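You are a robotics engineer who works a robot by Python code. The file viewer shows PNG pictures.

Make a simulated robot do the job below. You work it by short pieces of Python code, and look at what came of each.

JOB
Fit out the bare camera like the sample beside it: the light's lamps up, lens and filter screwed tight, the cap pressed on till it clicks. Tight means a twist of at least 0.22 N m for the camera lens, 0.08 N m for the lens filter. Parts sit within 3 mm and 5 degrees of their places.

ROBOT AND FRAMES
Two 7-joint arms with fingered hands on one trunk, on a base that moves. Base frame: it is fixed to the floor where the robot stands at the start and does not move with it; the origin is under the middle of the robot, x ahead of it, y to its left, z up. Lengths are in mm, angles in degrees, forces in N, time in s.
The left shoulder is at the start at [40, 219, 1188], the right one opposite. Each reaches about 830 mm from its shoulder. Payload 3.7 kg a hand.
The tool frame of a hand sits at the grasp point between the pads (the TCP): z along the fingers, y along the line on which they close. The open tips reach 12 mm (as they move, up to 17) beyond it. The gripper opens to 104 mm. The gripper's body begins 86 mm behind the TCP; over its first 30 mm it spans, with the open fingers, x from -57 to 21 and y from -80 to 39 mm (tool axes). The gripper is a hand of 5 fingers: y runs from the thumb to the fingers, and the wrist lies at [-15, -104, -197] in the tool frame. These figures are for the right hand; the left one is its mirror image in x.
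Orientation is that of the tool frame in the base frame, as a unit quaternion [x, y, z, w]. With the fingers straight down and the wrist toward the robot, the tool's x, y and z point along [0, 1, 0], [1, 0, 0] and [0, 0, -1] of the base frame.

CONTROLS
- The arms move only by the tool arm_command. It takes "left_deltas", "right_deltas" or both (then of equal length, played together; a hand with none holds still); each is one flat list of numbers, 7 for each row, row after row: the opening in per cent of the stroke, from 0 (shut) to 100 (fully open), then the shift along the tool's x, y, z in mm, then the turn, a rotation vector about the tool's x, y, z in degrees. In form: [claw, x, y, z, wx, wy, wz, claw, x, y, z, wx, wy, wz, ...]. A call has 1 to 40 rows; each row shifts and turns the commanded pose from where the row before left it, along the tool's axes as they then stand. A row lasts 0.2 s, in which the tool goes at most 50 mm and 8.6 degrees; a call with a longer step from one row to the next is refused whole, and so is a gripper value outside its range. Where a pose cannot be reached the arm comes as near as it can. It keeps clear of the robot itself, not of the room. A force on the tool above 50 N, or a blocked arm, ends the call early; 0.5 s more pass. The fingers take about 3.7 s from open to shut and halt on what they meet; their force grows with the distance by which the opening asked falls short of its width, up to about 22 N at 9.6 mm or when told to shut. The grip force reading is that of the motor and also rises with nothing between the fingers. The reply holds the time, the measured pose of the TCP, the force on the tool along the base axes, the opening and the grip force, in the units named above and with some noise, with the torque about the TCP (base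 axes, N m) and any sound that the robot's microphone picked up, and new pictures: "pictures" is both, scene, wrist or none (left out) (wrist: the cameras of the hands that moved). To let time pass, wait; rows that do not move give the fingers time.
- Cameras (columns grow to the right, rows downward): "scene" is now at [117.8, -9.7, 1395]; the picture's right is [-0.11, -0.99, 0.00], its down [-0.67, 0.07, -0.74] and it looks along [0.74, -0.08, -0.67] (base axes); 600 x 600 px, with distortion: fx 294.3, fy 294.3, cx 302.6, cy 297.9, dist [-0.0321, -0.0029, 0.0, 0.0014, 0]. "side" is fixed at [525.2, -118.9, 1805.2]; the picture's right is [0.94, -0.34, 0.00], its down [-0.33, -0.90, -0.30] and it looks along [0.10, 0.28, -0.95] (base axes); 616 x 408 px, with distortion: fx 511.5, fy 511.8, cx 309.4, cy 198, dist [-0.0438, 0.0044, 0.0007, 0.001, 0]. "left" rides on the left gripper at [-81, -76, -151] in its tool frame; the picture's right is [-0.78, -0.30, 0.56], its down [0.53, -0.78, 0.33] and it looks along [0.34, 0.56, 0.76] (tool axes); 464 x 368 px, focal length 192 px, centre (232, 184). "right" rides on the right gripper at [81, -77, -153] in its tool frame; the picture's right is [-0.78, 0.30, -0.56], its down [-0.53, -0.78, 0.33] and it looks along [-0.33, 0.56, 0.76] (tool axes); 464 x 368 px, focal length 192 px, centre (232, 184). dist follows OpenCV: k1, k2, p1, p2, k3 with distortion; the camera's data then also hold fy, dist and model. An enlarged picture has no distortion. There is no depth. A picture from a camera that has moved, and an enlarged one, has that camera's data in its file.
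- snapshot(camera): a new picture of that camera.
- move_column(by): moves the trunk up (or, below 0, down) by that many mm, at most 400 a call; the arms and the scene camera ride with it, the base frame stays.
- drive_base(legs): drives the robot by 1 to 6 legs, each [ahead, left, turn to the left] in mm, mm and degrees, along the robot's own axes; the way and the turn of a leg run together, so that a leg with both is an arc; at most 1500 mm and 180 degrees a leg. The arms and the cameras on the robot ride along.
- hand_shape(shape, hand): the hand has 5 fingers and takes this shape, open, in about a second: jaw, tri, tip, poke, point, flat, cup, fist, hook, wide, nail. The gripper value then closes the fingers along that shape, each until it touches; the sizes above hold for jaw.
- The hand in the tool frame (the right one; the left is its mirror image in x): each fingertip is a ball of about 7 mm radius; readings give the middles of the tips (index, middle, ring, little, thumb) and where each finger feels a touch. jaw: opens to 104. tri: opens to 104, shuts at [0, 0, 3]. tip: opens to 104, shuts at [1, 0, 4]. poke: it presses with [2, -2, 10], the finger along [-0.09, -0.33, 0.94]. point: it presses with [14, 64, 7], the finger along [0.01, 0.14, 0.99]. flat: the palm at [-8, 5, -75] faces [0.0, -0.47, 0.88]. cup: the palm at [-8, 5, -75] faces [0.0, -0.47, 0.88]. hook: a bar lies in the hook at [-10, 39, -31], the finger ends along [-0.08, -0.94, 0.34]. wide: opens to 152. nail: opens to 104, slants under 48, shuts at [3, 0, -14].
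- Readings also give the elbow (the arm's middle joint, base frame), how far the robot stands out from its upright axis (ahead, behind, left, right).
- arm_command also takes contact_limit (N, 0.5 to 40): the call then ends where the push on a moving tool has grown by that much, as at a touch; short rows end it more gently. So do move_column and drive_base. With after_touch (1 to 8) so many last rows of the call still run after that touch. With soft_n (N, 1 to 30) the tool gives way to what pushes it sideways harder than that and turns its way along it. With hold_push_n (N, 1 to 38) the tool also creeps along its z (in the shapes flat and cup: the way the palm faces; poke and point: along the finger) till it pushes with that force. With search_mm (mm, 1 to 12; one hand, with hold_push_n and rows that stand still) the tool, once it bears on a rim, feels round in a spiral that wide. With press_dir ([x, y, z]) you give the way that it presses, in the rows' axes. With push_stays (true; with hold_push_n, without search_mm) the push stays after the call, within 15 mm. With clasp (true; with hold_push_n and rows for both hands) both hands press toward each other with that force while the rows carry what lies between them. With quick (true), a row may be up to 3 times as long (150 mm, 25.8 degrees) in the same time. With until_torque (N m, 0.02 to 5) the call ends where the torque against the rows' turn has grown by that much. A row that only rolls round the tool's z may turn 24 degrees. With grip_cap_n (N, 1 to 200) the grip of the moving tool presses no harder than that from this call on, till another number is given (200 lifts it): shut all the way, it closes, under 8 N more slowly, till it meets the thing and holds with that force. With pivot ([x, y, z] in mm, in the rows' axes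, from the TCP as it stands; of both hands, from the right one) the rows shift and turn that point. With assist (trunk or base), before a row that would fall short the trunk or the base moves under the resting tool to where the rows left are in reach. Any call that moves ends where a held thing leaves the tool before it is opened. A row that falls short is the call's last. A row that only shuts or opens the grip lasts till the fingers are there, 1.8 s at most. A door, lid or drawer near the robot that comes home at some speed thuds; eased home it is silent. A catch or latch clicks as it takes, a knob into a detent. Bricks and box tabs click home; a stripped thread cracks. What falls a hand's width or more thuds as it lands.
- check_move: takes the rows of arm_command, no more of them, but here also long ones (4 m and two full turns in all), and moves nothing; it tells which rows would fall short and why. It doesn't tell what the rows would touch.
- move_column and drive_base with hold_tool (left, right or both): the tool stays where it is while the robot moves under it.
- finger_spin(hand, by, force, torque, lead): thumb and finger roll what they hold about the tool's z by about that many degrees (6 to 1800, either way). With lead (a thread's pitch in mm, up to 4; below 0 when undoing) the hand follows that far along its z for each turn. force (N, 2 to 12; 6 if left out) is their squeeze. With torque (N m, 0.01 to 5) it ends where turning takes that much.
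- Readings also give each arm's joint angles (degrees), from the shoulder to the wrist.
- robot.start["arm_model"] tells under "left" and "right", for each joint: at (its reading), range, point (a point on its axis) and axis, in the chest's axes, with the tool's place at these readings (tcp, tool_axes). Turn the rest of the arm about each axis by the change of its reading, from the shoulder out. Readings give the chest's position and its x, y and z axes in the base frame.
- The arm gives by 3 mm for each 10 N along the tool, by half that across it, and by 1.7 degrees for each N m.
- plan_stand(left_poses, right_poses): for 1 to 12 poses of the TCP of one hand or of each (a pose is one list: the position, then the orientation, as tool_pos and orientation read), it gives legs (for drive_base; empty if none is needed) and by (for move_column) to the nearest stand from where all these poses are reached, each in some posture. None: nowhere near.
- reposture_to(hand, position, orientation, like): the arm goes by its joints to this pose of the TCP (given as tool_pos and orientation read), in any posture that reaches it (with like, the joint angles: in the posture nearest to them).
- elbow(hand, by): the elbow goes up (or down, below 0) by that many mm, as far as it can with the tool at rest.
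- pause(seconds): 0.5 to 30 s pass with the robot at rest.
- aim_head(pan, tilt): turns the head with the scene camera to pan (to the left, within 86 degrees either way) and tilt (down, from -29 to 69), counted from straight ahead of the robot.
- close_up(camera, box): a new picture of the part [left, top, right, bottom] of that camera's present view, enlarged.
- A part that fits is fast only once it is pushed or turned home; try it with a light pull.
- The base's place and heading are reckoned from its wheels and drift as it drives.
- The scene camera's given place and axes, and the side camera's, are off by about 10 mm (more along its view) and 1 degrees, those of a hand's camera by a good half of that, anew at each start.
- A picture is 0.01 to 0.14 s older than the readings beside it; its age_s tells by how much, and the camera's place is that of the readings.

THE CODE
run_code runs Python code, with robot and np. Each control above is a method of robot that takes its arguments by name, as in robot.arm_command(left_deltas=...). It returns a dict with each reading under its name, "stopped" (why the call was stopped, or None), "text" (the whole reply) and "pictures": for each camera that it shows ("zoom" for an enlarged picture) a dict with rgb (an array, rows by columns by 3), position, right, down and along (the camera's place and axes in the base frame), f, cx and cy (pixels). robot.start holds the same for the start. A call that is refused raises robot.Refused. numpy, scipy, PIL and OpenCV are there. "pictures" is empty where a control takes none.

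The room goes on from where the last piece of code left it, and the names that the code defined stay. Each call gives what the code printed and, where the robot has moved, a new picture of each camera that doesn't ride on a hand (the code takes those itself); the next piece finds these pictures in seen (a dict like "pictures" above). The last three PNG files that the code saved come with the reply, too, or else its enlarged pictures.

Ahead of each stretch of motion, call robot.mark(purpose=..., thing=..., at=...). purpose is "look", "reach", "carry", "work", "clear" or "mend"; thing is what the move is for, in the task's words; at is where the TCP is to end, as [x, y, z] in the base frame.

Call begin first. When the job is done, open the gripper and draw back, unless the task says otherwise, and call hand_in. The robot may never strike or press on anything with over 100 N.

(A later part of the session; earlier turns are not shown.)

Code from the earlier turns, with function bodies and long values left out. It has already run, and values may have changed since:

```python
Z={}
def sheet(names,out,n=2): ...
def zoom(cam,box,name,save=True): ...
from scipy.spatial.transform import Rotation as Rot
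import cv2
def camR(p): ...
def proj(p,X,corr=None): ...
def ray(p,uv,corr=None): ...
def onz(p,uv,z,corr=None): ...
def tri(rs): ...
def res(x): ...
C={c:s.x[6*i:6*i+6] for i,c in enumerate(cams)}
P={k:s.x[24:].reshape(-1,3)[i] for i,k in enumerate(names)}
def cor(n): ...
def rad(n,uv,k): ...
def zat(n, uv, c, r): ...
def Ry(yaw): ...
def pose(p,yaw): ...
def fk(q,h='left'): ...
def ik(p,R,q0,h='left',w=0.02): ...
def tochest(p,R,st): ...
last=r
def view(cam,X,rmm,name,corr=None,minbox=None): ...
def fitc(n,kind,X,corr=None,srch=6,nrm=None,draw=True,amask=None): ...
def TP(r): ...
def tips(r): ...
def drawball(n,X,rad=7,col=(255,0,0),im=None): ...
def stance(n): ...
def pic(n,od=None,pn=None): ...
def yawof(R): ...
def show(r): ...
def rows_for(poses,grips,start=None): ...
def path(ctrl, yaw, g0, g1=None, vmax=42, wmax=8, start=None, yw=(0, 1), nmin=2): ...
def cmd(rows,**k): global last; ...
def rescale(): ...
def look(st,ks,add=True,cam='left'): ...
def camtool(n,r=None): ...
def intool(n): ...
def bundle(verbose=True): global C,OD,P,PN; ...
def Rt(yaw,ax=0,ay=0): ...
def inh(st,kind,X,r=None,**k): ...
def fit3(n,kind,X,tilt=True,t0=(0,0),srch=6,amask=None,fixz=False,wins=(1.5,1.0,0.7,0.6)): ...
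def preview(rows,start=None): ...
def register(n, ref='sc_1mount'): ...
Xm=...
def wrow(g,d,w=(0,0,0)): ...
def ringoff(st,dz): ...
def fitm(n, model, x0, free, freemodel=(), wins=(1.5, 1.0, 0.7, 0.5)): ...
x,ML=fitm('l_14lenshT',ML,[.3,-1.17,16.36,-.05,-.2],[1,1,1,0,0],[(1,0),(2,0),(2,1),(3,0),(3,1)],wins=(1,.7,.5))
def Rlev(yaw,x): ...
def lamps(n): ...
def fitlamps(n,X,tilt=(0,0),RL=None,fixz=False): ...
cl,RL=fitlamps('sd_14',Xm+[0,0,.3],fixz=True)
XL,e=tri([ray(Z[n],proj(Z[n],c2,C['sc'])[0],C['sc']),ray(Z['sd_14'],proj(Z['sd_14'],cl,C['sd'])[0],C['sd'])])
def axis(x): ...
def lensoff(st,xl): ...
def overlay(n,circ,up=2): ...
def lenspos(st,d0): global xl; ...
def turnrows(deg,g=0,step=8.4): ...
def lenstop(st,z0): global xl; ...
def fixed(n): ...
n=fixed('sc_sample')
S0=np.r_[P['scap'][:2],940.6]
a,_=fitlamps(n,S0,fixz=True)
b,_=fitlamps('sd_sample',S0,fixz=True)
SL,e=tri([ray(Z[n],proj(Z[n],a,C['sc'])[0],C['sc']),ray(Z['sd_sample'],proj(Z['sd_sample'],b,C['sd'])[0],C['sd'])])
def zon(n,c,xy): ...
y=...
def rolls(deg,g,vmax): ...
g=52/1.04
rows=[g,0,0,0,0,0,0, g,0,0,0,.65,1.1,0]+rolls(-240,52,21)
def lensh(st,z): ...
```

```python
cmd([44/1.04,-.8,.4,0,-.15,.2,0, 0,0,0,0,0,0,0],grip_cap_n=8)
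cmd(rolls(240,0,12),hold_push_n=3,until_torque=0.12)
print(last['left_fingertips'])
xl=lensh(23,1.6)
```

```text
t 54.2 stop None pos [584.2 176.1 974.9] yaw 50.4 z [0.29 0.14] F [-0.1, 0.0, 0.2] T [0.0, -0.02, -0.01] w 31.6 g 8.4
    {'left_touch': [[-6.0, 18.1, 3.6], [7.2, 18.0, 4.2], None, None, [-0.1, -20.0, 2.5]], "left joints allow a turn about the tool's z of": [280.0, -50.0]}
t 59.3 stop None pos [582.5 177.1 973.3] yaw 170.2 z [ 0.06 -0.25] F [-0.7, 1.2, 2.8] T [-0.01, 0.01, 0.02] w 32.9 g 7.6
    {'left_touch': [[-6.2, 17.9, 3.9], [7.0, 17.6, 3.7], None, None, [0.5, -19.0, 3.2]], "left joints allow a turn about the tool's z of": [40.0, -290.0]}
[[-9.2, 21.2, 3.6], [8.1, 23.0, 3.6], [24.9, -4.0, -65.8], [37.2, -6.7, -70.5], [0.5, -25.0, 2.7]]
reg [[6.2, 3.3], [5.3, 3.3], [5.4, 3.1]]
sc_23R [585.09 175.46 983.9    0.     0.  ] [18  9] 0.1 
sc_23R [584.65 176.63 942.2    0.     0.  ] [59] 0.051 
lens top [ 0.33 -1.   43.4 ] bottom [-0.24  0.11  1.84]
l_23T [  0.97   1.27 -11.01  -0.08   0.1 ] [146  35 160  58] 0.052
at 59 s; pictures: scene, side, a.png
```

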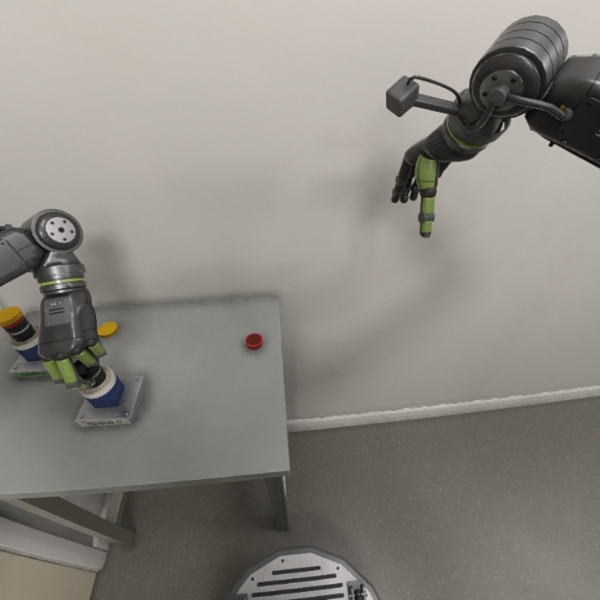

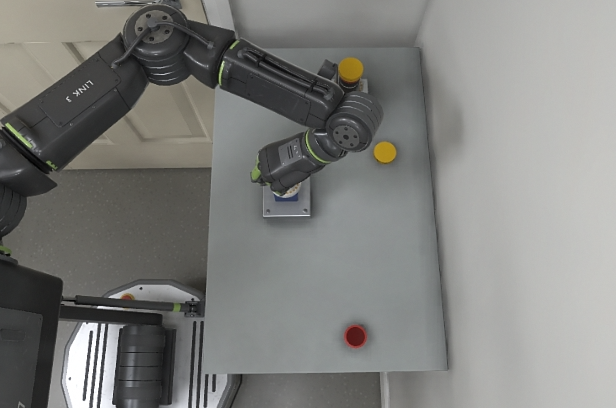

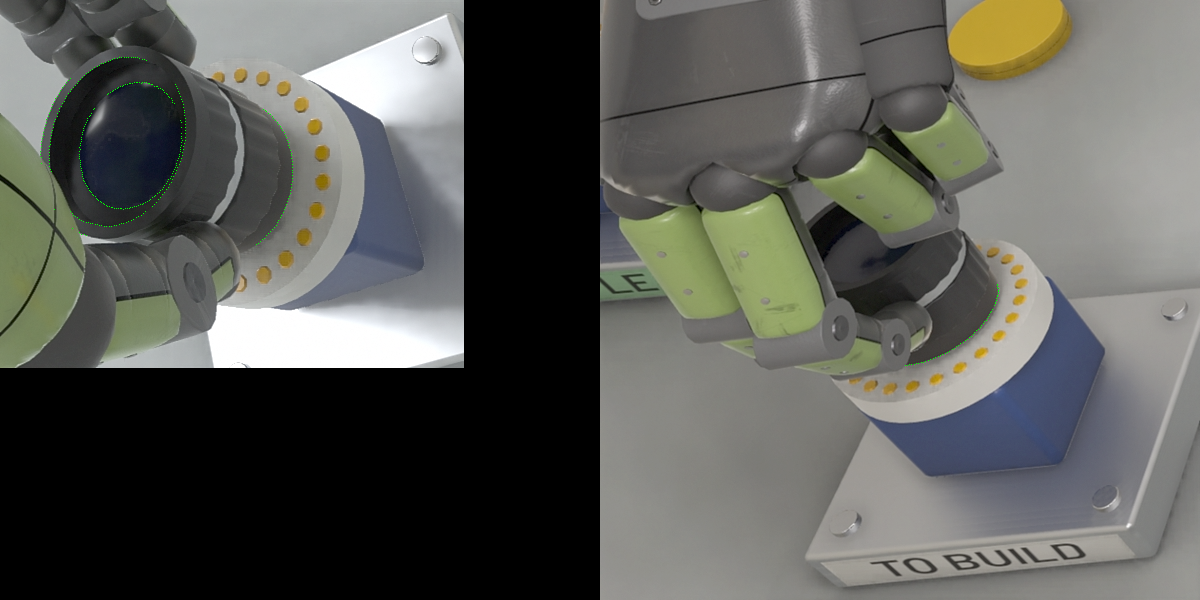

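```python
def back(deg,w=52,up=0.0):
    g=w/1.04; rr=rolls(-deg,w,22); rr[3]=-up
    return cmd([g,0,0,0,0,0,0]+rr)
st=24; zb=1.8
for i in range(3):
    back(240,50,up=1.0)
    if last['stopped']: break
    xl=lensh(st,zb); st+=1
    off=np.clip(xl[:2]-[0.1,1.0],-1.5,1.5)*.7
    cmd([42/1.04,off[0],off[1],0,0,0,0, 0,0,0,0,0,0,0],grip_cap_n=8)
    cmd(rolls(240,0,12),hold_push_n=3,until_torque=0.12)
    zb=max(zb-.6,0.3)
    if last['stopped'] or abs(last['left_torque'][2])>.08 or np.abs(last['left_contact_force']).max()>8: break
xl=lensh(st,zb); st+=1; print(last['left_fingertips'])
```

```text
t 63.6 stop None pos [582.9 177.  973.7] yaw 50.1 z [-0.04 -0.11] F [0.0, -0.8, 0.2] T [-0.02, 0.03, 0.01] w 50.0 g 0.0
    {"left joints allow a turn about the tool's z of": [280.0, -50.0]}
reg [[6.2, 4.3], [5.3, 4.2], [5.5, 4.1]]
sc_24R [584.17 176.2  984.1    0.     0.  ] [72 44] 0.07 
sc_24R [584.53 176.47 942.4    0.     0.  ] [46] 0.041 
lens top [-1.700e-01 -3.000e-02  4.317e+01] bottom [-0.2   0.04  1.87]
l_24T [  0.49   0.61 -10.58   0.12   0.05] [173  55 179  51] 0.047 
t 65.3 stop None pos [583.  175.9 971.6] yaw 50.2 z [-0.04 -0.11] F [0.2, -0.7, 0.2] T [0.01, -0.01, 0.03] w 33.7 g 7.8
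    {'left_touch': [[-6.5, 18.4, 3.2], [7.1, 19.2, 3.0], None, None, [0.0, -19.5, 2.9]], "left joints allow a turn about the tool's z of": [280.0, -50.0]}
t 70.0 stop None pos [582.5 175.9 972.4] yaw 170.5 z [ 0.24 -0.1 ] F [0.1, 1.7, 1.9] T [0.02, -0.01, 0.04] w 32.3 g 8.2
    {'left_touch': [[-7.4, 18.7, 3.2], [6.6, 19.1, 2.6], None, None, [0.0, -19.1, 3.4]], "left joints allow a turn about the tool's z of": [40.0, -290.0]}
t 74.0 stop None pos [583.9 177.3 972.8] yaw 50.2 z [-0.15 -0.07] F [1.1, -0.2, -0.5] T [0.01, 0.01, -0.01] w 50.5 g 0.1
    {"left joints allow a turn about the tool's z of": [280.0, -50.0]}
reg [[7.4, 9.4], [8.6, 8.8]]
sc_25R [583.41 175.8  983.5    0.     0.  ] [72 44] 0.079 
sc_25R [584.1  176.38 941.8    0.     0.  ] [44] 0.039 
lens top [-1.600e-01 -4.000e-02  4.181e+01] bottom [-0.26  0.14  0.85]
l_25T [  0.99   1.48 -11.65   0.04   0.08] [161  46 177  51] 0.053 
t 75.7 stop None pos [583.6 177.6 972.4] yaw 50.1 z [-0.25 -0.03] F [-1.1, -0.8, 0.4] T [0.0, -0.01, 0.02] w 33.5 g 6.0
    {'left_touch': [[-7.1, 18.0, 4.3], [7.0, 18.7, 3.6], None, None, [0.2, -18.8, 2.5]], "left joints allow a turn about the tool's z of": [280.0, -50.0]}
t 80.5 stop None pos [585.5 175.9 969.7] yaw 170.3 z [-0.16  0.01] F [1.9, -1.1, 3.3] T [0.02, 0.06, 0.03] w 34.3 g 7.8
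    {'left_touch': [[-7.1, 18.1, 3.9], [7.2, 19.2, 3.4], None, None, [0.6, -19.3, 2.0]], "left joints allow a turn about the tool's z of": [40.0, -290.0]}
t 85.5 stop None pos [583.1 177.2 969.2] yaw 50.1 z [-0.11  0.04] F [0.2, -0.4, -0.2] T [-0.01, 0.05, 0.0] w 49.7 g 0.1
    {"left joints allow a turn about the tool's z of": [280.0, -50.0]}
reg [[7.6, 8.6], [6.6, 9.4], [8.9, 8.0]]
sc_26R [583.38 175.56 982.9    0.     0.  ] [58 40] 0.078 
sc_26R [584.07 176.06 941.2    0.     0.  ] [40] 0.036 
lens top [-0.08 -0.21 41.08] bottom [-0.13 -0.1   0.08]
l_26T [  0.09   0.8  -13.92   0.02  -0.12] [160  44 180  52] 0.05 
t 87.2 stop None pos [583.1 177.3 969.1] yaw 50.1 z [-0.11  0.04] F [0.3, 0.1, 0.6] T [0.01, -0.01, 0.03] w 32.1 g 8.3
    {'left_touch': [[-5.9, 17.8, 4.6], [7.2, 16.3, 3.4], None, None, [0.3, -20.8, 4.4]], "left joints allow a turn about the tool's z of": [280.0, -50.0]}
t 92.0 stop None pos [583.2 176.  968.2] yaw 170.2 z [-0.04 -0.48] F [-0.6, -1.1, 2.9] T [-0.02, 0.03, 0.02] w 32.1 g 8.3
    {'left_touch': [[-7.2, 17.9, 4.2], [7.0, 18.7, 4.2], None, None, [-0.8, -20.2, 3.2]], "left joints allow a turn about the tool's z of": [40.0, -290.0]}
reg [[7.3, 9.2], [8.9, 8.6]]
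sc_27R [584.82 175.22 982.6    0.     0.  ] [13  6] 0.099 
sc_27R [583.92 176.45 940.9    0.     0.  ] [53] 0.047 
lens top [ 0.36 -1.07 41.79] bottom [-0.33  0.27 -0.17]
l_27T [  0.17   1.13 -14.78  -0.41  -0.07] [136  29 131  58] 0.055 
[[-8.7, 22.8, 3.9], [7.6, 22.9, 3.8], [24.9, -5.3, -65.0], [37.1, -6.2, -70.0], [0.8, -25.2, 3.3]]
at 92 s; pictures: scene, side, a.png
```

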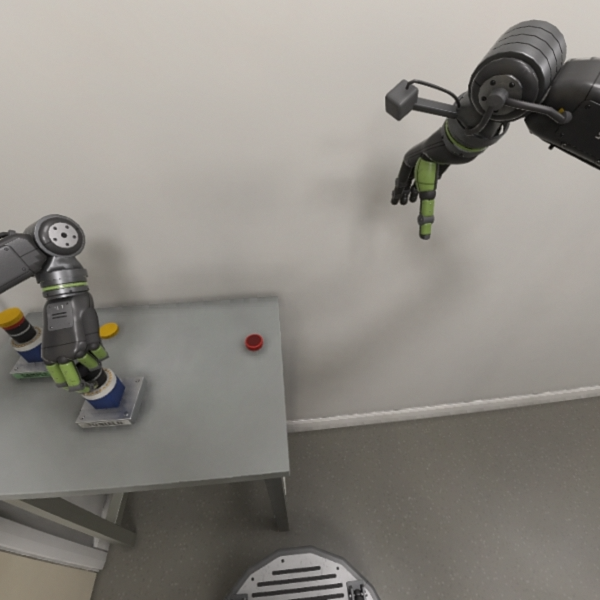

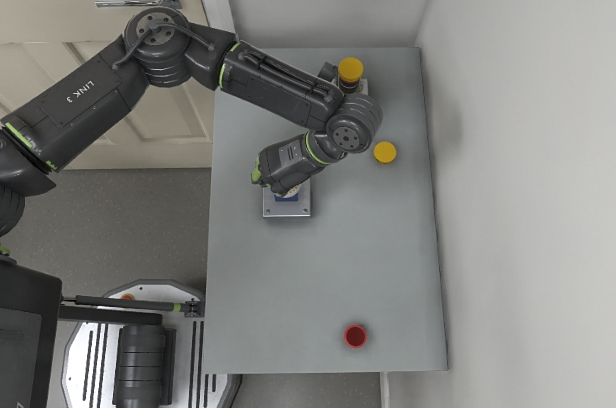

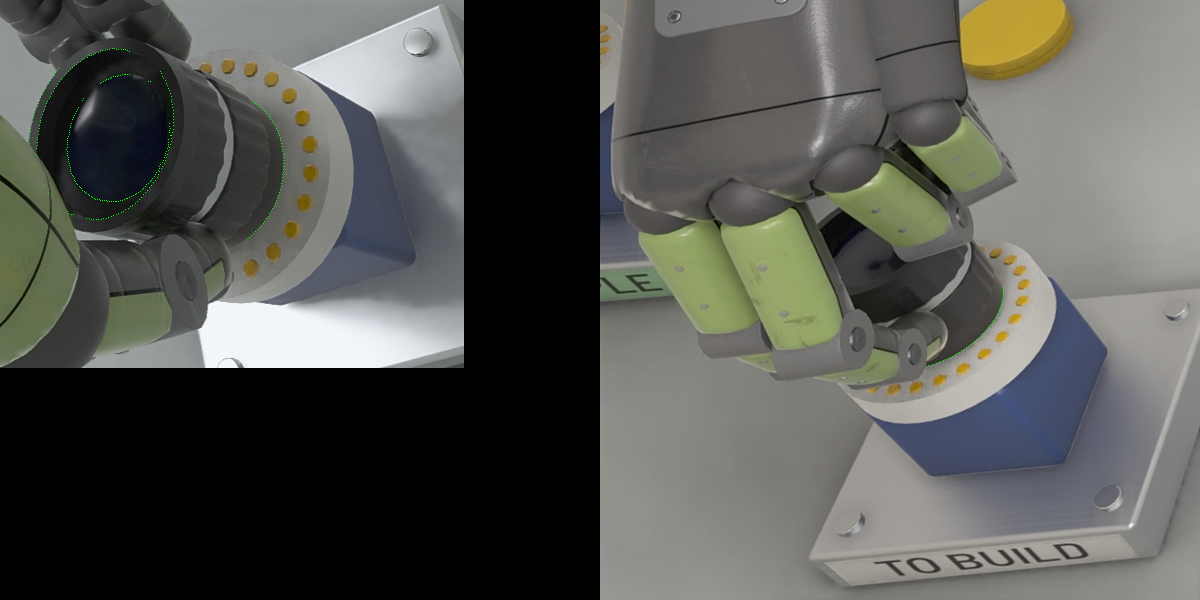

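```python
print(last['chest position'],last['trunk travel left (down, up)'])
def register(n,ref='sc_1mount'):
    a=Z[fixed(ref)]; b=Z[n]; k=b['f']/a['f']
    ga=cv2.cvtColor(a['rgb'],cv2.COLOR_RGB2GRAY).astype(np.float32); gb=cv2.cvtColor(b['rgb'],cv2.COLOR_RGB2GRAY).astype(np.float32)
    z=dict(b); sh=[]
    for X in [P['b_nl'],P['b_nr'],P['b_fr'],(P['b_nl']+P['b_nr'])/2+[-8,3,-14]]:
        ub=proj(b,X,C['sc'])[0]; ua=proj(a,X,C['sc'])[0]
        gw=cv2.warpAffine(ga,np.array([[k,0,ub[0]-k*ua[0]],[0,k,ub[1]-k*ua[1]]]),(600,600),flags=cv2.INTER_CUBIC)
        u,v=np.round(ub).astype(int); w=20; m=8
        if min(u,v)<w+m or max(u,v)>=600-w-m: continue
        cc=cv2.matchTemplate(gb[v-w-m:v+w+m,u-w-m:u+w+m],gw[v-w:v+w,u-w:u+w],cv2.TM_CCOEFF_NORMED)
        j,i=np.unravel_index(cc.argmax(),cc.shape)
        if cc.max()<.75 or min(i,j)==0 or max(i,j)==2*m: continue
        sub=lambda l,c,r:(l-r)/2/(l-2*c+r)
        sh.append([i-m+sub(*cc[j,i-1:i+2]),j-m+sub(*cc[j-1:j+2,i])])
    if not sh: print('no registration'); Z[n+'R']=z; return n+'R'
    d=np.median(sh,0); print('reg',np.round(sh,1).tolist()); z['cx']+=d[0]; z['cy']+=d[1]; Z[n+'R']=z; return n+'R'
import io,contextlib
for s_,z in [(19,3.5),(20,3.2),(21,2.9),(22,2.9),(23,2.3),(24,2.3),(25,1.7),(26,1.1),(27,.6)]:
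    with contextlib.redirect_stdout(io.StringIO()):
        n=register(f'sc_{s_}'); y,_=fitm(n,[[18.46,0,1,150,280,0]],np.r_[Xm+[0,0,z],0,0],[1,1,0,0,0],wins=(1.5,1,.7))
        c,_=fitlamps(n,XL,RL=RL,fixz=True)
    print(s_,'bottom',(zon(n,y[:3],Xm-[.16,.05,0])-Xm).round(2),'lamps',(c-XL).round(2))
```

```text
[68.3, 13.5, 1194.3] [-431.0, 41.0]
19 bottom [-0.23  0.08  3.44] lamps [-0.18  0.09  0.  ]
20 bottom [-0.23  0.09  3.26] lamps [-0.14  0.08  0.  ]
21 bottom [-0.24  0.1   2.9 ] lamps [-0.21  0.08  0.  ]
22 bottom [-0.19  0.01  2.91] lamps [-0.17  0.01  0.  ]
23 bottom [-0.2   0.02  2.36] lamps [-0.14  0.02  0.  ]
24 bottom [-0.16 -0.05  2.36] lamps [-0.14  0.04  0.  ]
25 bottom [-0.17 -0.02  1.73] lamps [-0.23 -0.01  0.  ]
26 bottom [-0.19  0.    1.19] lamps [-0.24  0.1   0.  ]
27 bottom [-0.17 -0.04  0.71] lamps [-0.14 -0.06  0.  ]
at 92 s; pictures: none, as the robot has not moved
```

```python
g=50/1.04
rows=[g,0,0,0,0,0,0, g,0,0,-4,0,0,-7]+rolls(-253,50,22)
print(robot.check_move(left_deltas=rows)['text'][:60])
cmd(rows)
xl=lensh(st,.7); st+=1
off=np.clip(xl[:2]-[0.1,1.0],-1.5,1.5)*.7
cmd([42/1.04,off[0],off[1],0,0,0,0, 0,0,0,0,0,0,0],grip_cap_n=9)
cmd(rolls(260,0,10),hold_push_n=2,until_torque=0.10)
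xl=lensh(st,.3); st+=1; print(last['left_fingertips'])
```

```text
every row is in reach
left fingertips at the last pose, as n
t 96.6 stop None pos [582.9 176.5 971.7] yaw 70.3 z [-0.11  0.02] F [0.0, -0.6, 0.1] T [0.0, -0.01, -0.01] w 49.9 g 0.0
    {"left joints allow a turn about the tool's z of": [300.0, -30.0]}
reg [[0.2, -0.7], [0.1, -0.8], [-0.0, -0.5], [-0.2, -0.7]]
sc_28R [584.38 176.37 983.     0.     0.  ] [45 43] 0.076 
sc_28R [584.46 176.46 941.3    0.     0.  ] [64] 0.04 
lens top [-2.00e-01  2.00e-02  4.23e+01] bottom [-0.22  0.06  0.71]
l_28T [  0.5    1.17 -11.5   -0.15  -0.03] [144  52 176  57] 0.054 
t 99.1 stop None pos [583.  176.9 971.5] yaw 70.0 z [-0.36 -0.05] F [-0.2, -1.9, 0.8] T [-0.02, 0.01, -0.04] w 32.3 g 9.1
    {'left_touch': [[-6.5, 17.3, 2.3], [7.2, 17.2, 3.1], None, None, [0.1, -20.1, 3.0]], "left joints allow a turn about the tool's z of": [300.0, -30.0]}
t 105.1 stop None pos [583.8 176.9 969.3] yaw 169.9 z [-0.07  0.09] F [-1.0, -1.5, 2.6] T [-0.04, 0.02, 0.06] w 33.2 g 9.1
    {'left_touch': [[-6.2, 18.0, 3.4], [8.4, 17.4, 4.2], None, None, [0.7, -18.8, 1.7]], "left joints allow a turn about the tool's z of": [40.0, -290.0]}
reg [[-0.1, -0.6], [0.1, -0.8], [-0.3, -0.4], [-0.6, -0.7]]
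sc_29R [584.12 176.43 982.6    0.     0.  ] [28 10] 0.089 
sc_29R [584.26 176.38 940.9    0.     0.  ] [56] 0.036 
lens top [-0.27  0.17 41.72] bottom [-0.23  0.08  0.09]
l_29T [  1.07   1.49 -12.89   0.16  -0.14] [141  27 144  56] 0.054 
[[-9.4, 22.4, 2.5], [8.5, 22.6, 4.1], [25.2, -4.4, -65.1], [37.2, -5.3, -71.3], [0.3, -24.2, 3.3]]
at 105 s; pictures: scene, side, a.png
```

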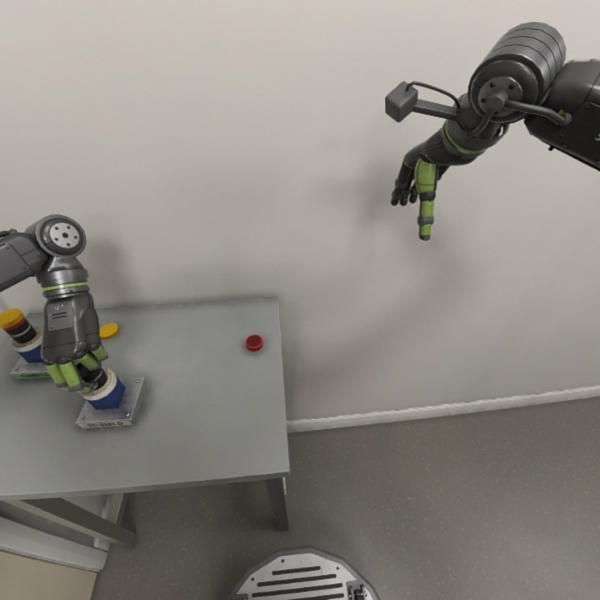

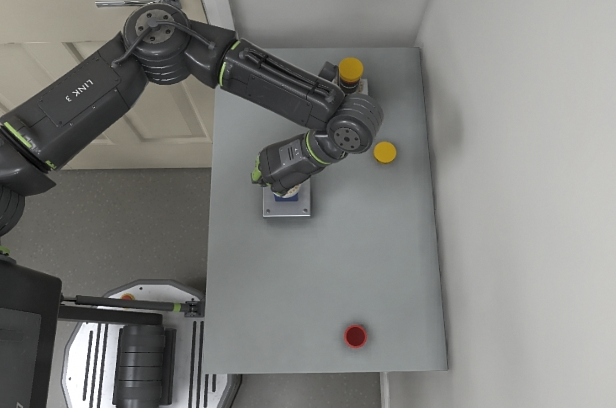

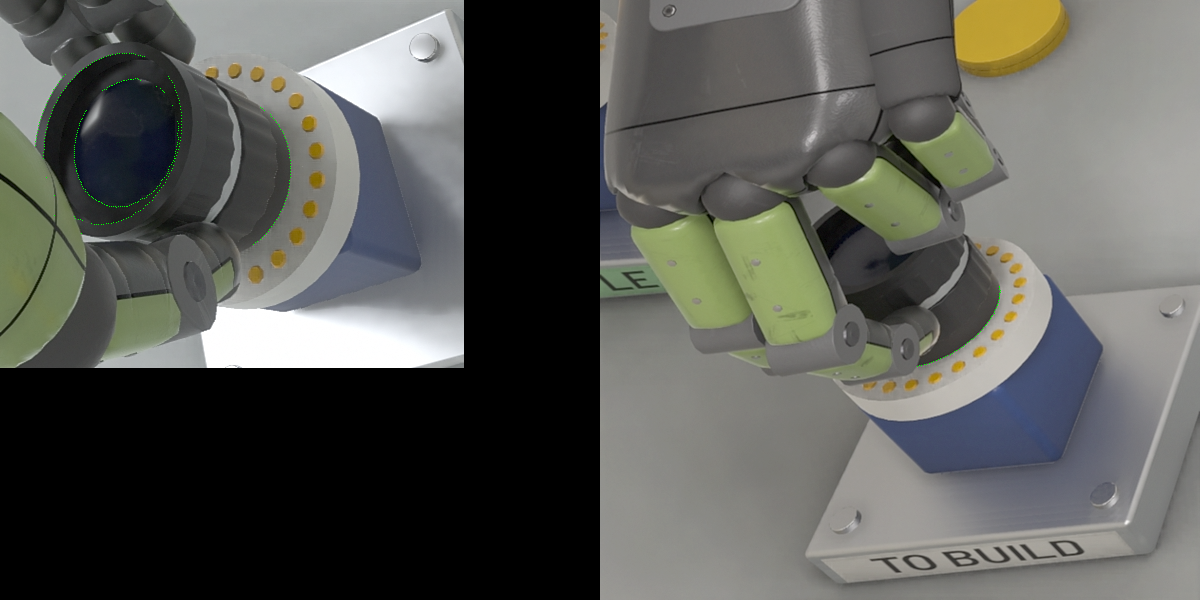

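```python
rows=[g,0,0,0,0,0,0, g,0,0,-2,0,0,-7]+rolls(-163,50,22)
cmd(rows)
xl=lensh(st,.1); st+=1
off=np.clip(xl[:2]-[0.1,1.0],-1.5,1.5)*.7
cmd([42/1.04,off[0],off[1],0,0,0,0, 0,0,0,0,0,0,0],grip_cap_n=18)
xl=lensh(st,.1); st+=1; print(last['left_fingertips'])
cmd([0,0,0,0,0,0,3]*36,until_torque=0.22)
xl=lensh(st,.1); st+=1; print(last['left_fingertips'])
```

```text
t 109.5 stop None pos [581.9 178.3 969.7] yaw -20.0 z [-0.09 -0.07] F [-0.4, -0.6, 1.4] T [-0.03, -0.02, -0.05] w 50.3 g 0.1
    {"left joints allow a turn about the tool's z of": [210.0, -120.0]}
reg [[-0.1, -0.7], [0.1, -1.0], [-0.2, -0.8]]
sc_30R [584.43 176.35 982.4    0.     0.  ] [75 43] 0.065 
sc_30R [584.5  176.43 940.7    0.     0.  ] [65] 0.033 
lens top [-1.800e-01 -2.000e-02  4.174e+01] bottom [-0.19  0.02  0.13]
l_30T [ -0.2    1.78 -12.63   0.22   0.17] [168  57 180  58] 0.048 
t 111.6 stop None pos [583.  177.3 968.5] yaw -20.0 z [-0.09 -0.07] F [-2.2, 0.4, -0.3] T [0.0, -0.05, 0.04] w 30.2 g 17.6
    {'left_touch': [[-6.8, 18.6, 5.0], [6.9, 17.5, 4.2], None, None, [0.0, -18.7, 2.7]], "left joints allow a turn about the tool's z of": [210.0, -120.0]}
reg [[-0.0, -0.6], [-0.1, -0.9], [-0.3, -0.5], [-0.4, -0.7]]
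sc_31R [584.46 176.39 982.4    0.     0.  ] [71 43] 0.059 
sc_31R [584.51 176.46 940.7    0.     0.  ] [65] 0.035 
lens top [-0.19  0.   41.78] bottom [-0.2   0.03  0.15]
l_31T [ -0.86   1.32 -13.04   0.23   0.15] [152  51 180  58] 0.047 
[[-7.9, 23.1, 3.8], [8.3, 22.1, 4.0], [25.3, -6.8, -60.7], [36.0, -7.4, -67.0], [-0.2, -23.7, 2.5]]
t 117.2 stop stopped in row 16 (left hand): the torque grew by the amount asked; the commanded pose is now the measured one pos [584.4 177.7 969.5] yaw -63.5 z [-0.06 -0.25] F [-0.4, 0.3, -0.1] T [0.01, -0.06, 0.17] w 29.5 g 17.9
    {'left_touch': [[-8.0, 19.2, 4.1], [7.4, 17.8, 3.9], None, None, [-1.4, -18.3, 3.3]], "left joints allow a turn about the tool's z of": [170.0, -170.0], 'stopped in row 16 (left hand)': 'the torque grew by the amount asked; the commanded pose is now the measured one'}
reg [[0.1, -0.9], [0.0, -0.8], [-0.4, -0.4], [-0.3, -0.7]]
sc_32R [584.3  176.34 982.4    0.     0.  ] [80 45] 0.054 
sc_32R [584.39 176.41 940.7    0.     0.  ] [65] 0.042 
lens top [-2.000e-01  2.000e-02  4.163e+01] bottom [-0.21  0.04  0.02]
l_32T [ -1.21   1.68 -12.87   0.24  -0.21] [157  52 180  58] 0.05 
[[-9.1, 23.1, 3.5], [8.3, 22.1, 4.0], [25.1, -4.8, -66.1], [36.2, -3.9, -69.8], [0.0, -24.0, 3.6]]
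at 117 s; pictures: scene, side, a.png
```

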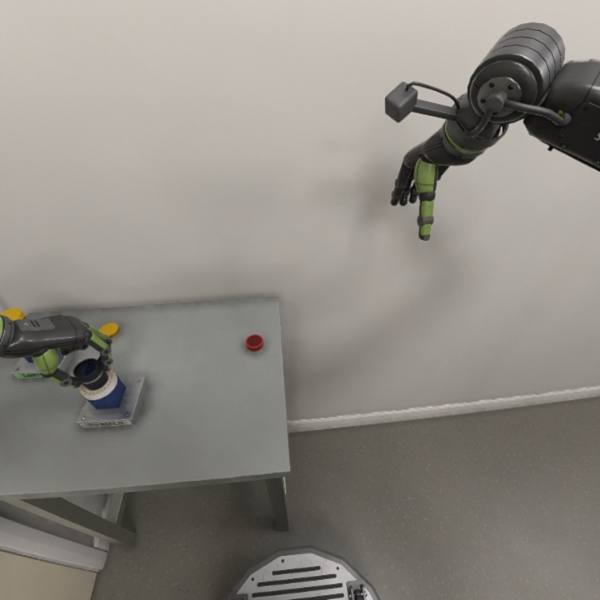

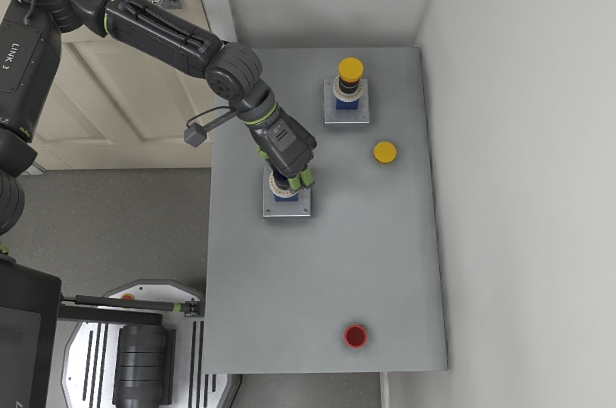

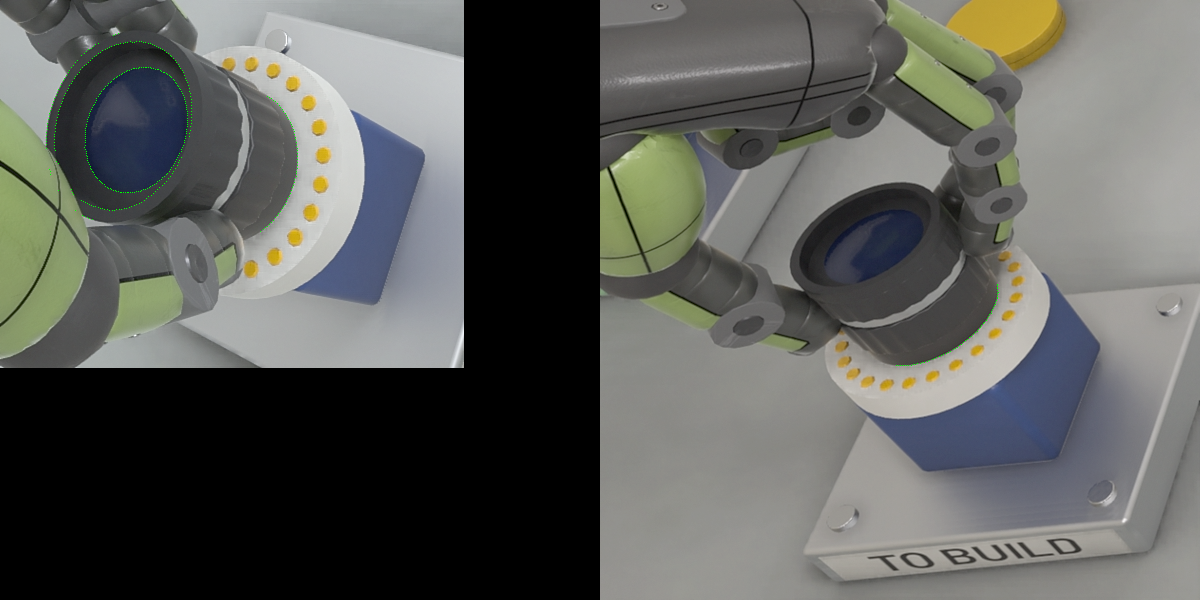

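```python
hist=[]
for i in range(8):
    cmd([0,0,0,0,0,0,1.0]); hist.append(last['left_torque'][2])
    if last['stopped'] or hist[-1]>=0.33 or (len(hist)>1 and np.mean(hist[-2:])>=0.28): break
print(hist)
```

```text
t 118.0 stop None pos [584.4 177.8 969.6] yaw -64.1 z [-0.15 -0.39] F [-0.9, -0.1, 1.1] T [-0.05, 0.01, 0.25] w 29.5 g 18.0
    {'left_touch': [[-8.5, 18.6, 3.6], [7.4, 18.1, 4.4], None, None, [-0.2, -18.9, 2.7]], "left joints allow a turn about the tool's z of": [160.0, -170.0]}
t 118.5 stop None pos [584.4 177.9 969.7] yaw -65.2 z [-0.17 -0.27] F [-0.6, 0.0, -1.8] T [-0.03, -0.03, 0.21] w 29.4 g 17.7
    {'left_touch': [[-8.4, 19.4, 4.1], [6.1, 18.2, 4.1], None, None, [-1.0, -18.9, 3.1]], "left joints allow a turn about the tool's z of": [160.0, -170.0]}
t 118.9 stop None pos [584.4 177.8 969.7] yaw -66.2 z [-0.14  0.09] F [-0.4, 0.2, -1.5] T [-0.09, -0.03, 0.23] w 29.4 g 18.3
    {'left_touch': [[-8.0, 19.0, 3.8], [7.0, 17.8, 4.5], None, None, [-0.5, -18.5, 2.7]], "left joints allow a turn about the tool's z of": [160.0, -170.0]}
t 119.4 stop None pos [584.4 177.8 969.7] yaw -67.2 z [ 0.02 -0.11] F [-0.4, -0.4, 0.2] T [-0.03, -0.04, 0.26] w 29.4 g 17.9
    {'left_touch': [[-8.4, 19.3, 4.6], [6.9, 17.7, 4.3], None, None, [-0.4, -18.8, 2.9]], "left joints allow a turn about the tool's z of": [160.0, -170.0]}
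t 119.8 stop None pos [584.5 177.8 969.7] yaw -68.1 z [-0.07 -0.25] F [0.2, -0.6, -0.5] T [-0.03, -0.05, 0.27] w 29.4 g 18.0
    {'left_touch': [[-8.2, 19.5, 3.9], [7.3, 18.3, 3.1], None, None, [-0.5, -19.4, 3.9]], "left joints allow a turn about the tool's z of": [160.0, -170.0]}
t 120.4 stop None pos [584.5 177.8 969.8] yaw -69.2 z [-0.18 -0.27] F [-0.4, -0.4, -2.0] T [0.02, -0.04, 0.29] w 29.4 g 18.0
    {'left_touch': [[-9.0, 19.0, 3.3], [6.7, 17.7, 4.2], None, None, [-0.8, -18.9, 3.3]], "left joints allow a turn about the tool's z of": [160.0, -170.0]}
[0.25, 0.21, 0.23, 0.26, 0.27, 0.29]
at 120 s; pictures: scene, side
```

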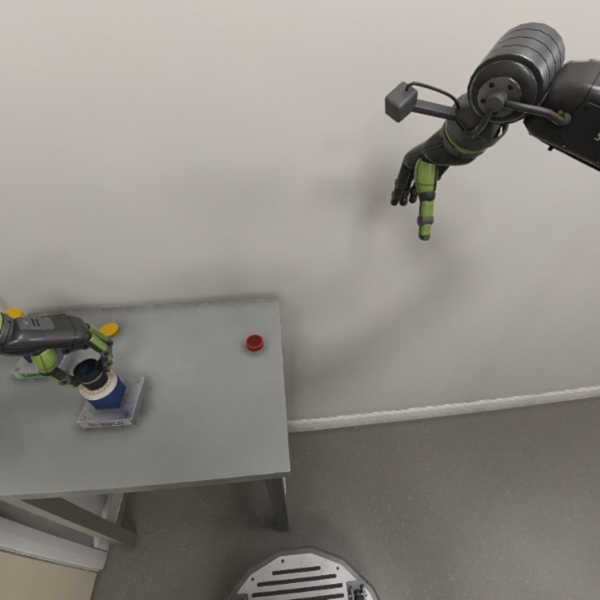

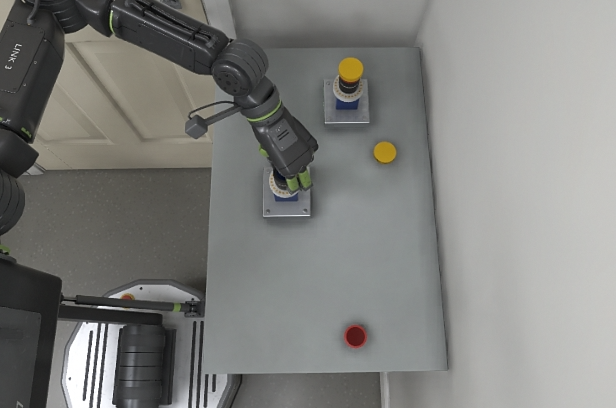

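```python
cmd([0,0,0,0,0,0,1.5]*2)
robot.mark(purpose='clear',thing='camera lens',at=[584,177,1020])
cmd([56/1.04,0,0,0,0,0,0])
tgt=np.r_[P['fil'][:2]+[-1,0],895]
robot.mark(purpose='reach',thing='lens filter',at=[tgt[0],tgt[1],872])
rows=path([[584,177,1060],[584,160,1090],[609,-118,1010],tgt],-35,56,56,vmax=38,yw=(.15,.95))
print(preview(rows).round(0).tolist(),robot.check_move(left_deltas=rows)['text'])
```

```text
t 121.1 stop None pos [584.6 177.7 969.8] yaw -71.8 z [-0.29 -0.39] F [0.1, 0.2, -1.8] T [-0.01, -0.01, 0.27] w 29.4 g 17.9
    {'left_touch': [[-7.6, 19.3, 3.5], [7.1, 18.8, 4.0], None, None, [-1.1, -19.8, 2.4]], "left joints allow a turn about the tool's z of": [160.0, -170.0]}
t 122.6 stop None pos [583.9 176.3 971.2] yaw -72.6 z [ 0.02 -0.11] F [0.3, 0.3, -0.5] T [0.01, 0.01, 0.04] w 57.5 g 0.0
    {'left_mean force': [-0.17, -0.24, -1.62], 'right_mean force': [0.15, 0.05, 0.11], "left joints allow a turn about the tool's z of": [160.0, -170.0]}
[[584.0, 176.0, 979.0, -73.0], [584.0, 175.0, 1001.0, -73.0], [585.0, 161.0, 1033.0, -72.0], [588.0, 129.0, 1046.0, -68.0], [590.0, 94.0, 1045.0, -64.0], [593.0, 60.0, 1038.0, -60.0], [596.0, 26.0, 1028.0, -56.0], [599.0, -6.0, 1014.0, -52.0], [602.0, -37.0, 997.0, -48.0], [604.0, -66.0, 977.0, -44.0], [607.0, -92.0, 953.0, -40.0], [608.0, -111.0, 924.0, -36.0], [609.0, -117.0, 903.0, -35.0], [609.0, -118.0, 895.0, -35.0]] every row is in reach
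left fingertips at the last pose, as now bent (base frame): [[633.0, -145.0, 890.0], [643.0, -130.0, 890.0], [619.0, -93.0, 952.0], [624.0, -82.0, 957.0], [579.0, -96.0, 891.0]]
at 123 s; pictures: scene, side
```

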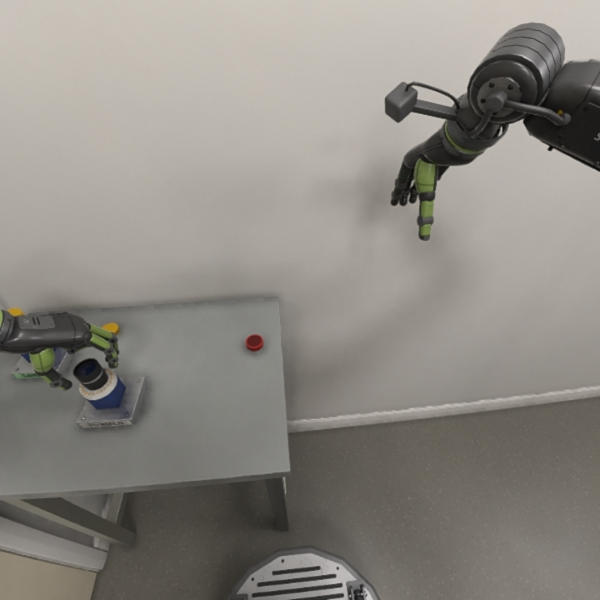

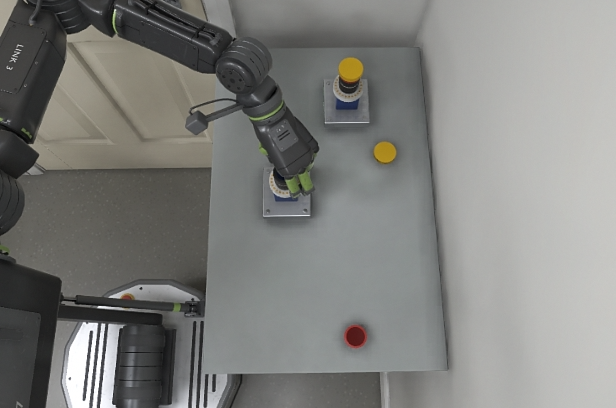

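```python
cmd(rows)
look(33,['fil'],add=False); h=inh(33,'fil',[0,0,20.6],tilt=False)
view('scene',P['mount']+[0,0,25],45,'sc_33'); view('side',P['mount']+[0,0,25],45,'sd_33'); view('right',P['fil'],30,'r_33'); sheet(['sc_33','sd_33','r_33'],'a.png',3)
```

```text
t 126.4 stop None pos [ 609.2 -118.   894.1] yaw -35.1 z [-0.26  0.25] F [0.3, 0.5, 0.7] T [-0.03, -0.04, 0.04] w 57.5 g 0.1
    {"left joints allow a turn about the tool's z of": [120.0, -130.0]}
fil l_33fil [ 609.  -117.2  874.4] d [-0.9  0.7  0. ] 1.003 120 0.05
in hand (array([-1.4 , -0.24, 19.54]), array([0., 0.]), 180, 0.047)
at 126 s; pictures: scene, side, look_l.png, inh.png, a.png
```

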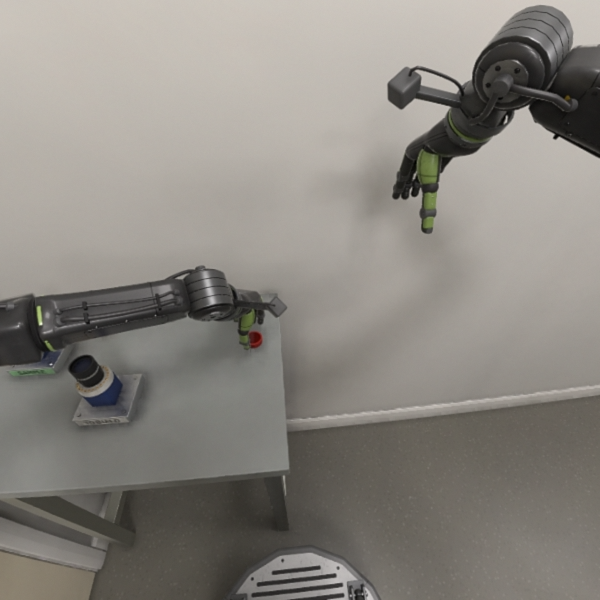

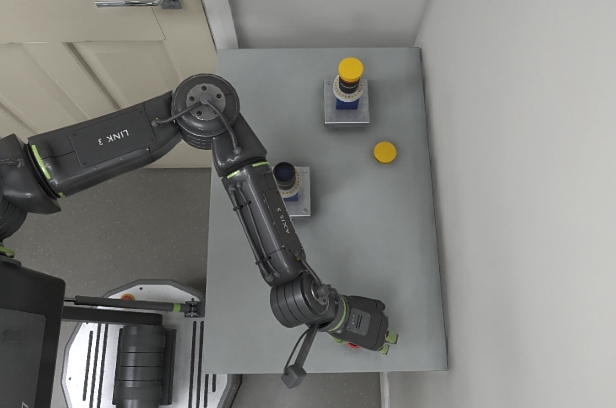

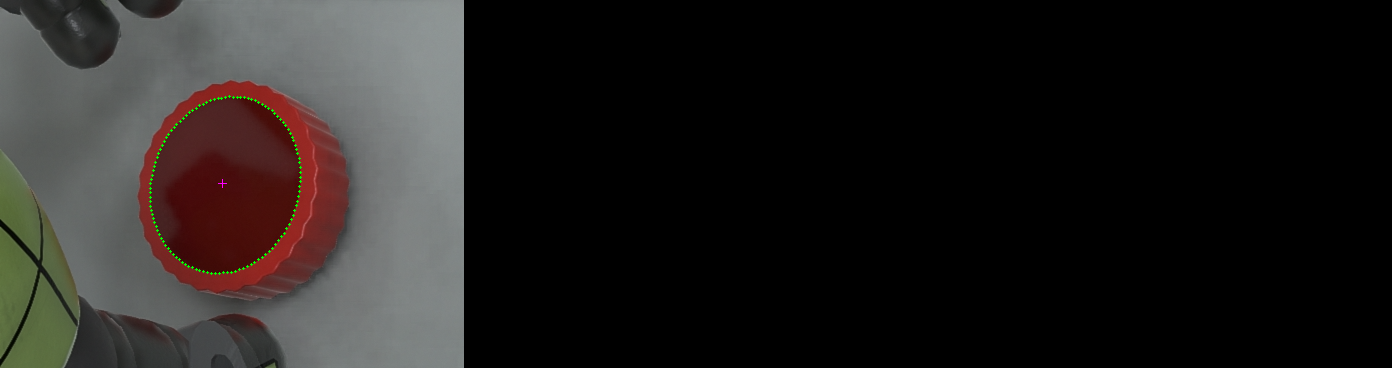

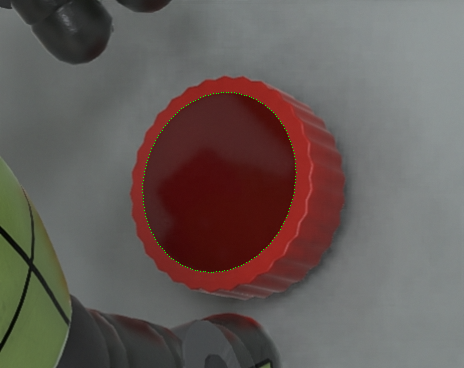

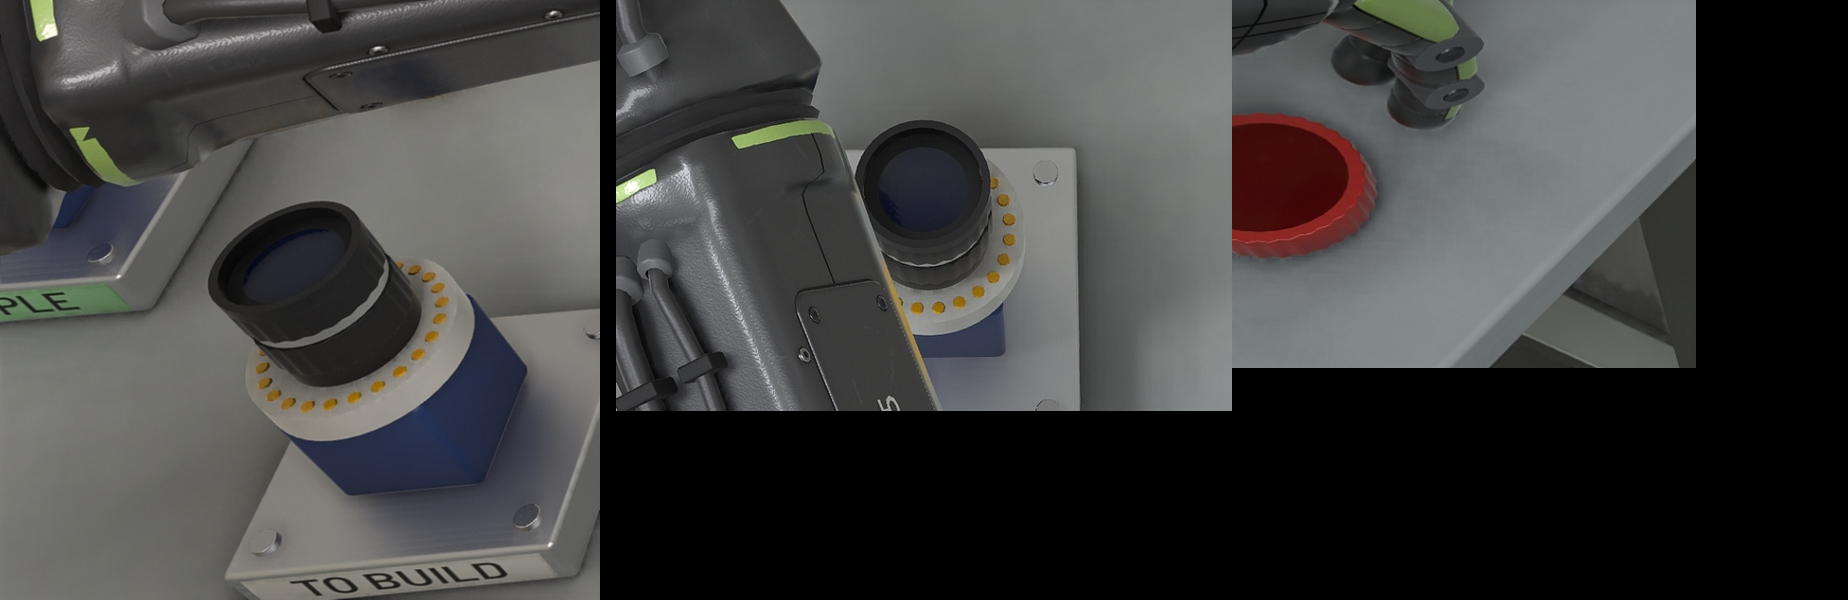

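```python
cmd([54/1.04,-1,-.8,6,0,0,0, 50/1.04,-.5,-.4,10,0,0,0])
cmd([50/1.04,0,0,3,0,0,0, 50/1.04,0,0,2.5,0,0,0],contact_limit=3)
h=inh(34,'fil',[0,1,-2])
cmd([0,0,0,0,0,0,0],grip_cap_n=5)
if last['left_grasp_force']<4: cmd([0,0,0,0,0,0,0]*3)
print(last['left_fingertips']); h=inh(35,'fil',[0,1,-2])
robot.mark(purpose='carry',thing='lens filter',at=[583.5,176.5,996])
cmd([0,0,0,-8,0,0,0]*2)
print(last['left_fingertips']); h=inh(36,'fil',[0,1,-2])
view('scene',P['fil']+[0,0,15],45,'sc_t'); sheet(['sc_t'],'a.png',1)
```

```text
t 127.3 stop None pos [ 607.7 -117.3  877.3] yaw -35.1 z [-0.11  0.2 ] F [-0.6, 0.0, -0.1] T [0.0, -0.04, 0.02] w 48.2 g 0.1
    {"left joints allow a turn about the tool's z of": [110.0, -130.0]}
t 128.2 stop None pos [ 607.5 -117.1  873.3] yaw -35.1 z [-0.21  0.15] F [1.0, 0.3, 0.4] T [-0.01, -0.03, 0.01] w 49.3 g 0.0
    {"left joints allow a turn about the tool's z of": [110.0, -130.0]}
in hand (array([ 0.29,  1.74, -2.17]), array([0.16, 0.51]), 180, 0.031)
t 129.5 stop None pos [ 607.4 -117.2  873.3] yaw -35.1 z [-0.21  0.15] F [-0.3, -0.3, -0.1] T [-0.01, 0.02, 0.0] w 34.2 g 4.8
    {'left_mean force': [-0.05, -0.1, 0.12], 'left_touch': [[-6.9, 18.9, 4.5], [5.8, 19.6, 3.8], None, None, [-1.6, -19.9, 2.7]], 'right_mean force': [0.04, -0.23, -0.15], "left joints allow a turn about the tool's z of": [110.0, -130.0]}
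[[-8.8, 23.9, 3.7], [9.1, 24.3, 3.4], [25.2, -6.9, -59.6], [36.1, -7.7, -64.9], [-0.5, -26.4, 1.6]]
in hand (array([ 0.39,  0.9 , -2.35]), array([-0.07,  0.92]), 180, 0.029)
t 130.3 stop None pos [ 606.5 -118.   888.2] yaw -35.1 z [-0.21  0.15] F [0.2, -0.2, -0.3] T [0.0, 0.0, 0.0] w 34.0 g 4.8
    {'left_touch': [[-6.7, 18.3, 3.9], [6.8, 19.3, 4.4], None, None, [-1.2, -19.3, 2.5]], "left joints allow a turn about the tool's z of": [120.0, -130.0]}
[[-8.2, 22.4, 3.9], [9.1, 24.3, 3.4], [25.0, -5.5, -62.8], [36.7, -6.2, -69.0], [-0.5, -26.4, 1.6]]
in hand (array([ 0.42,  0.59, -2.23]), array([-0.64,  1.15]), 180, 0.03)
at 130 s; pictures: scene, side, inh.png, a.png
```

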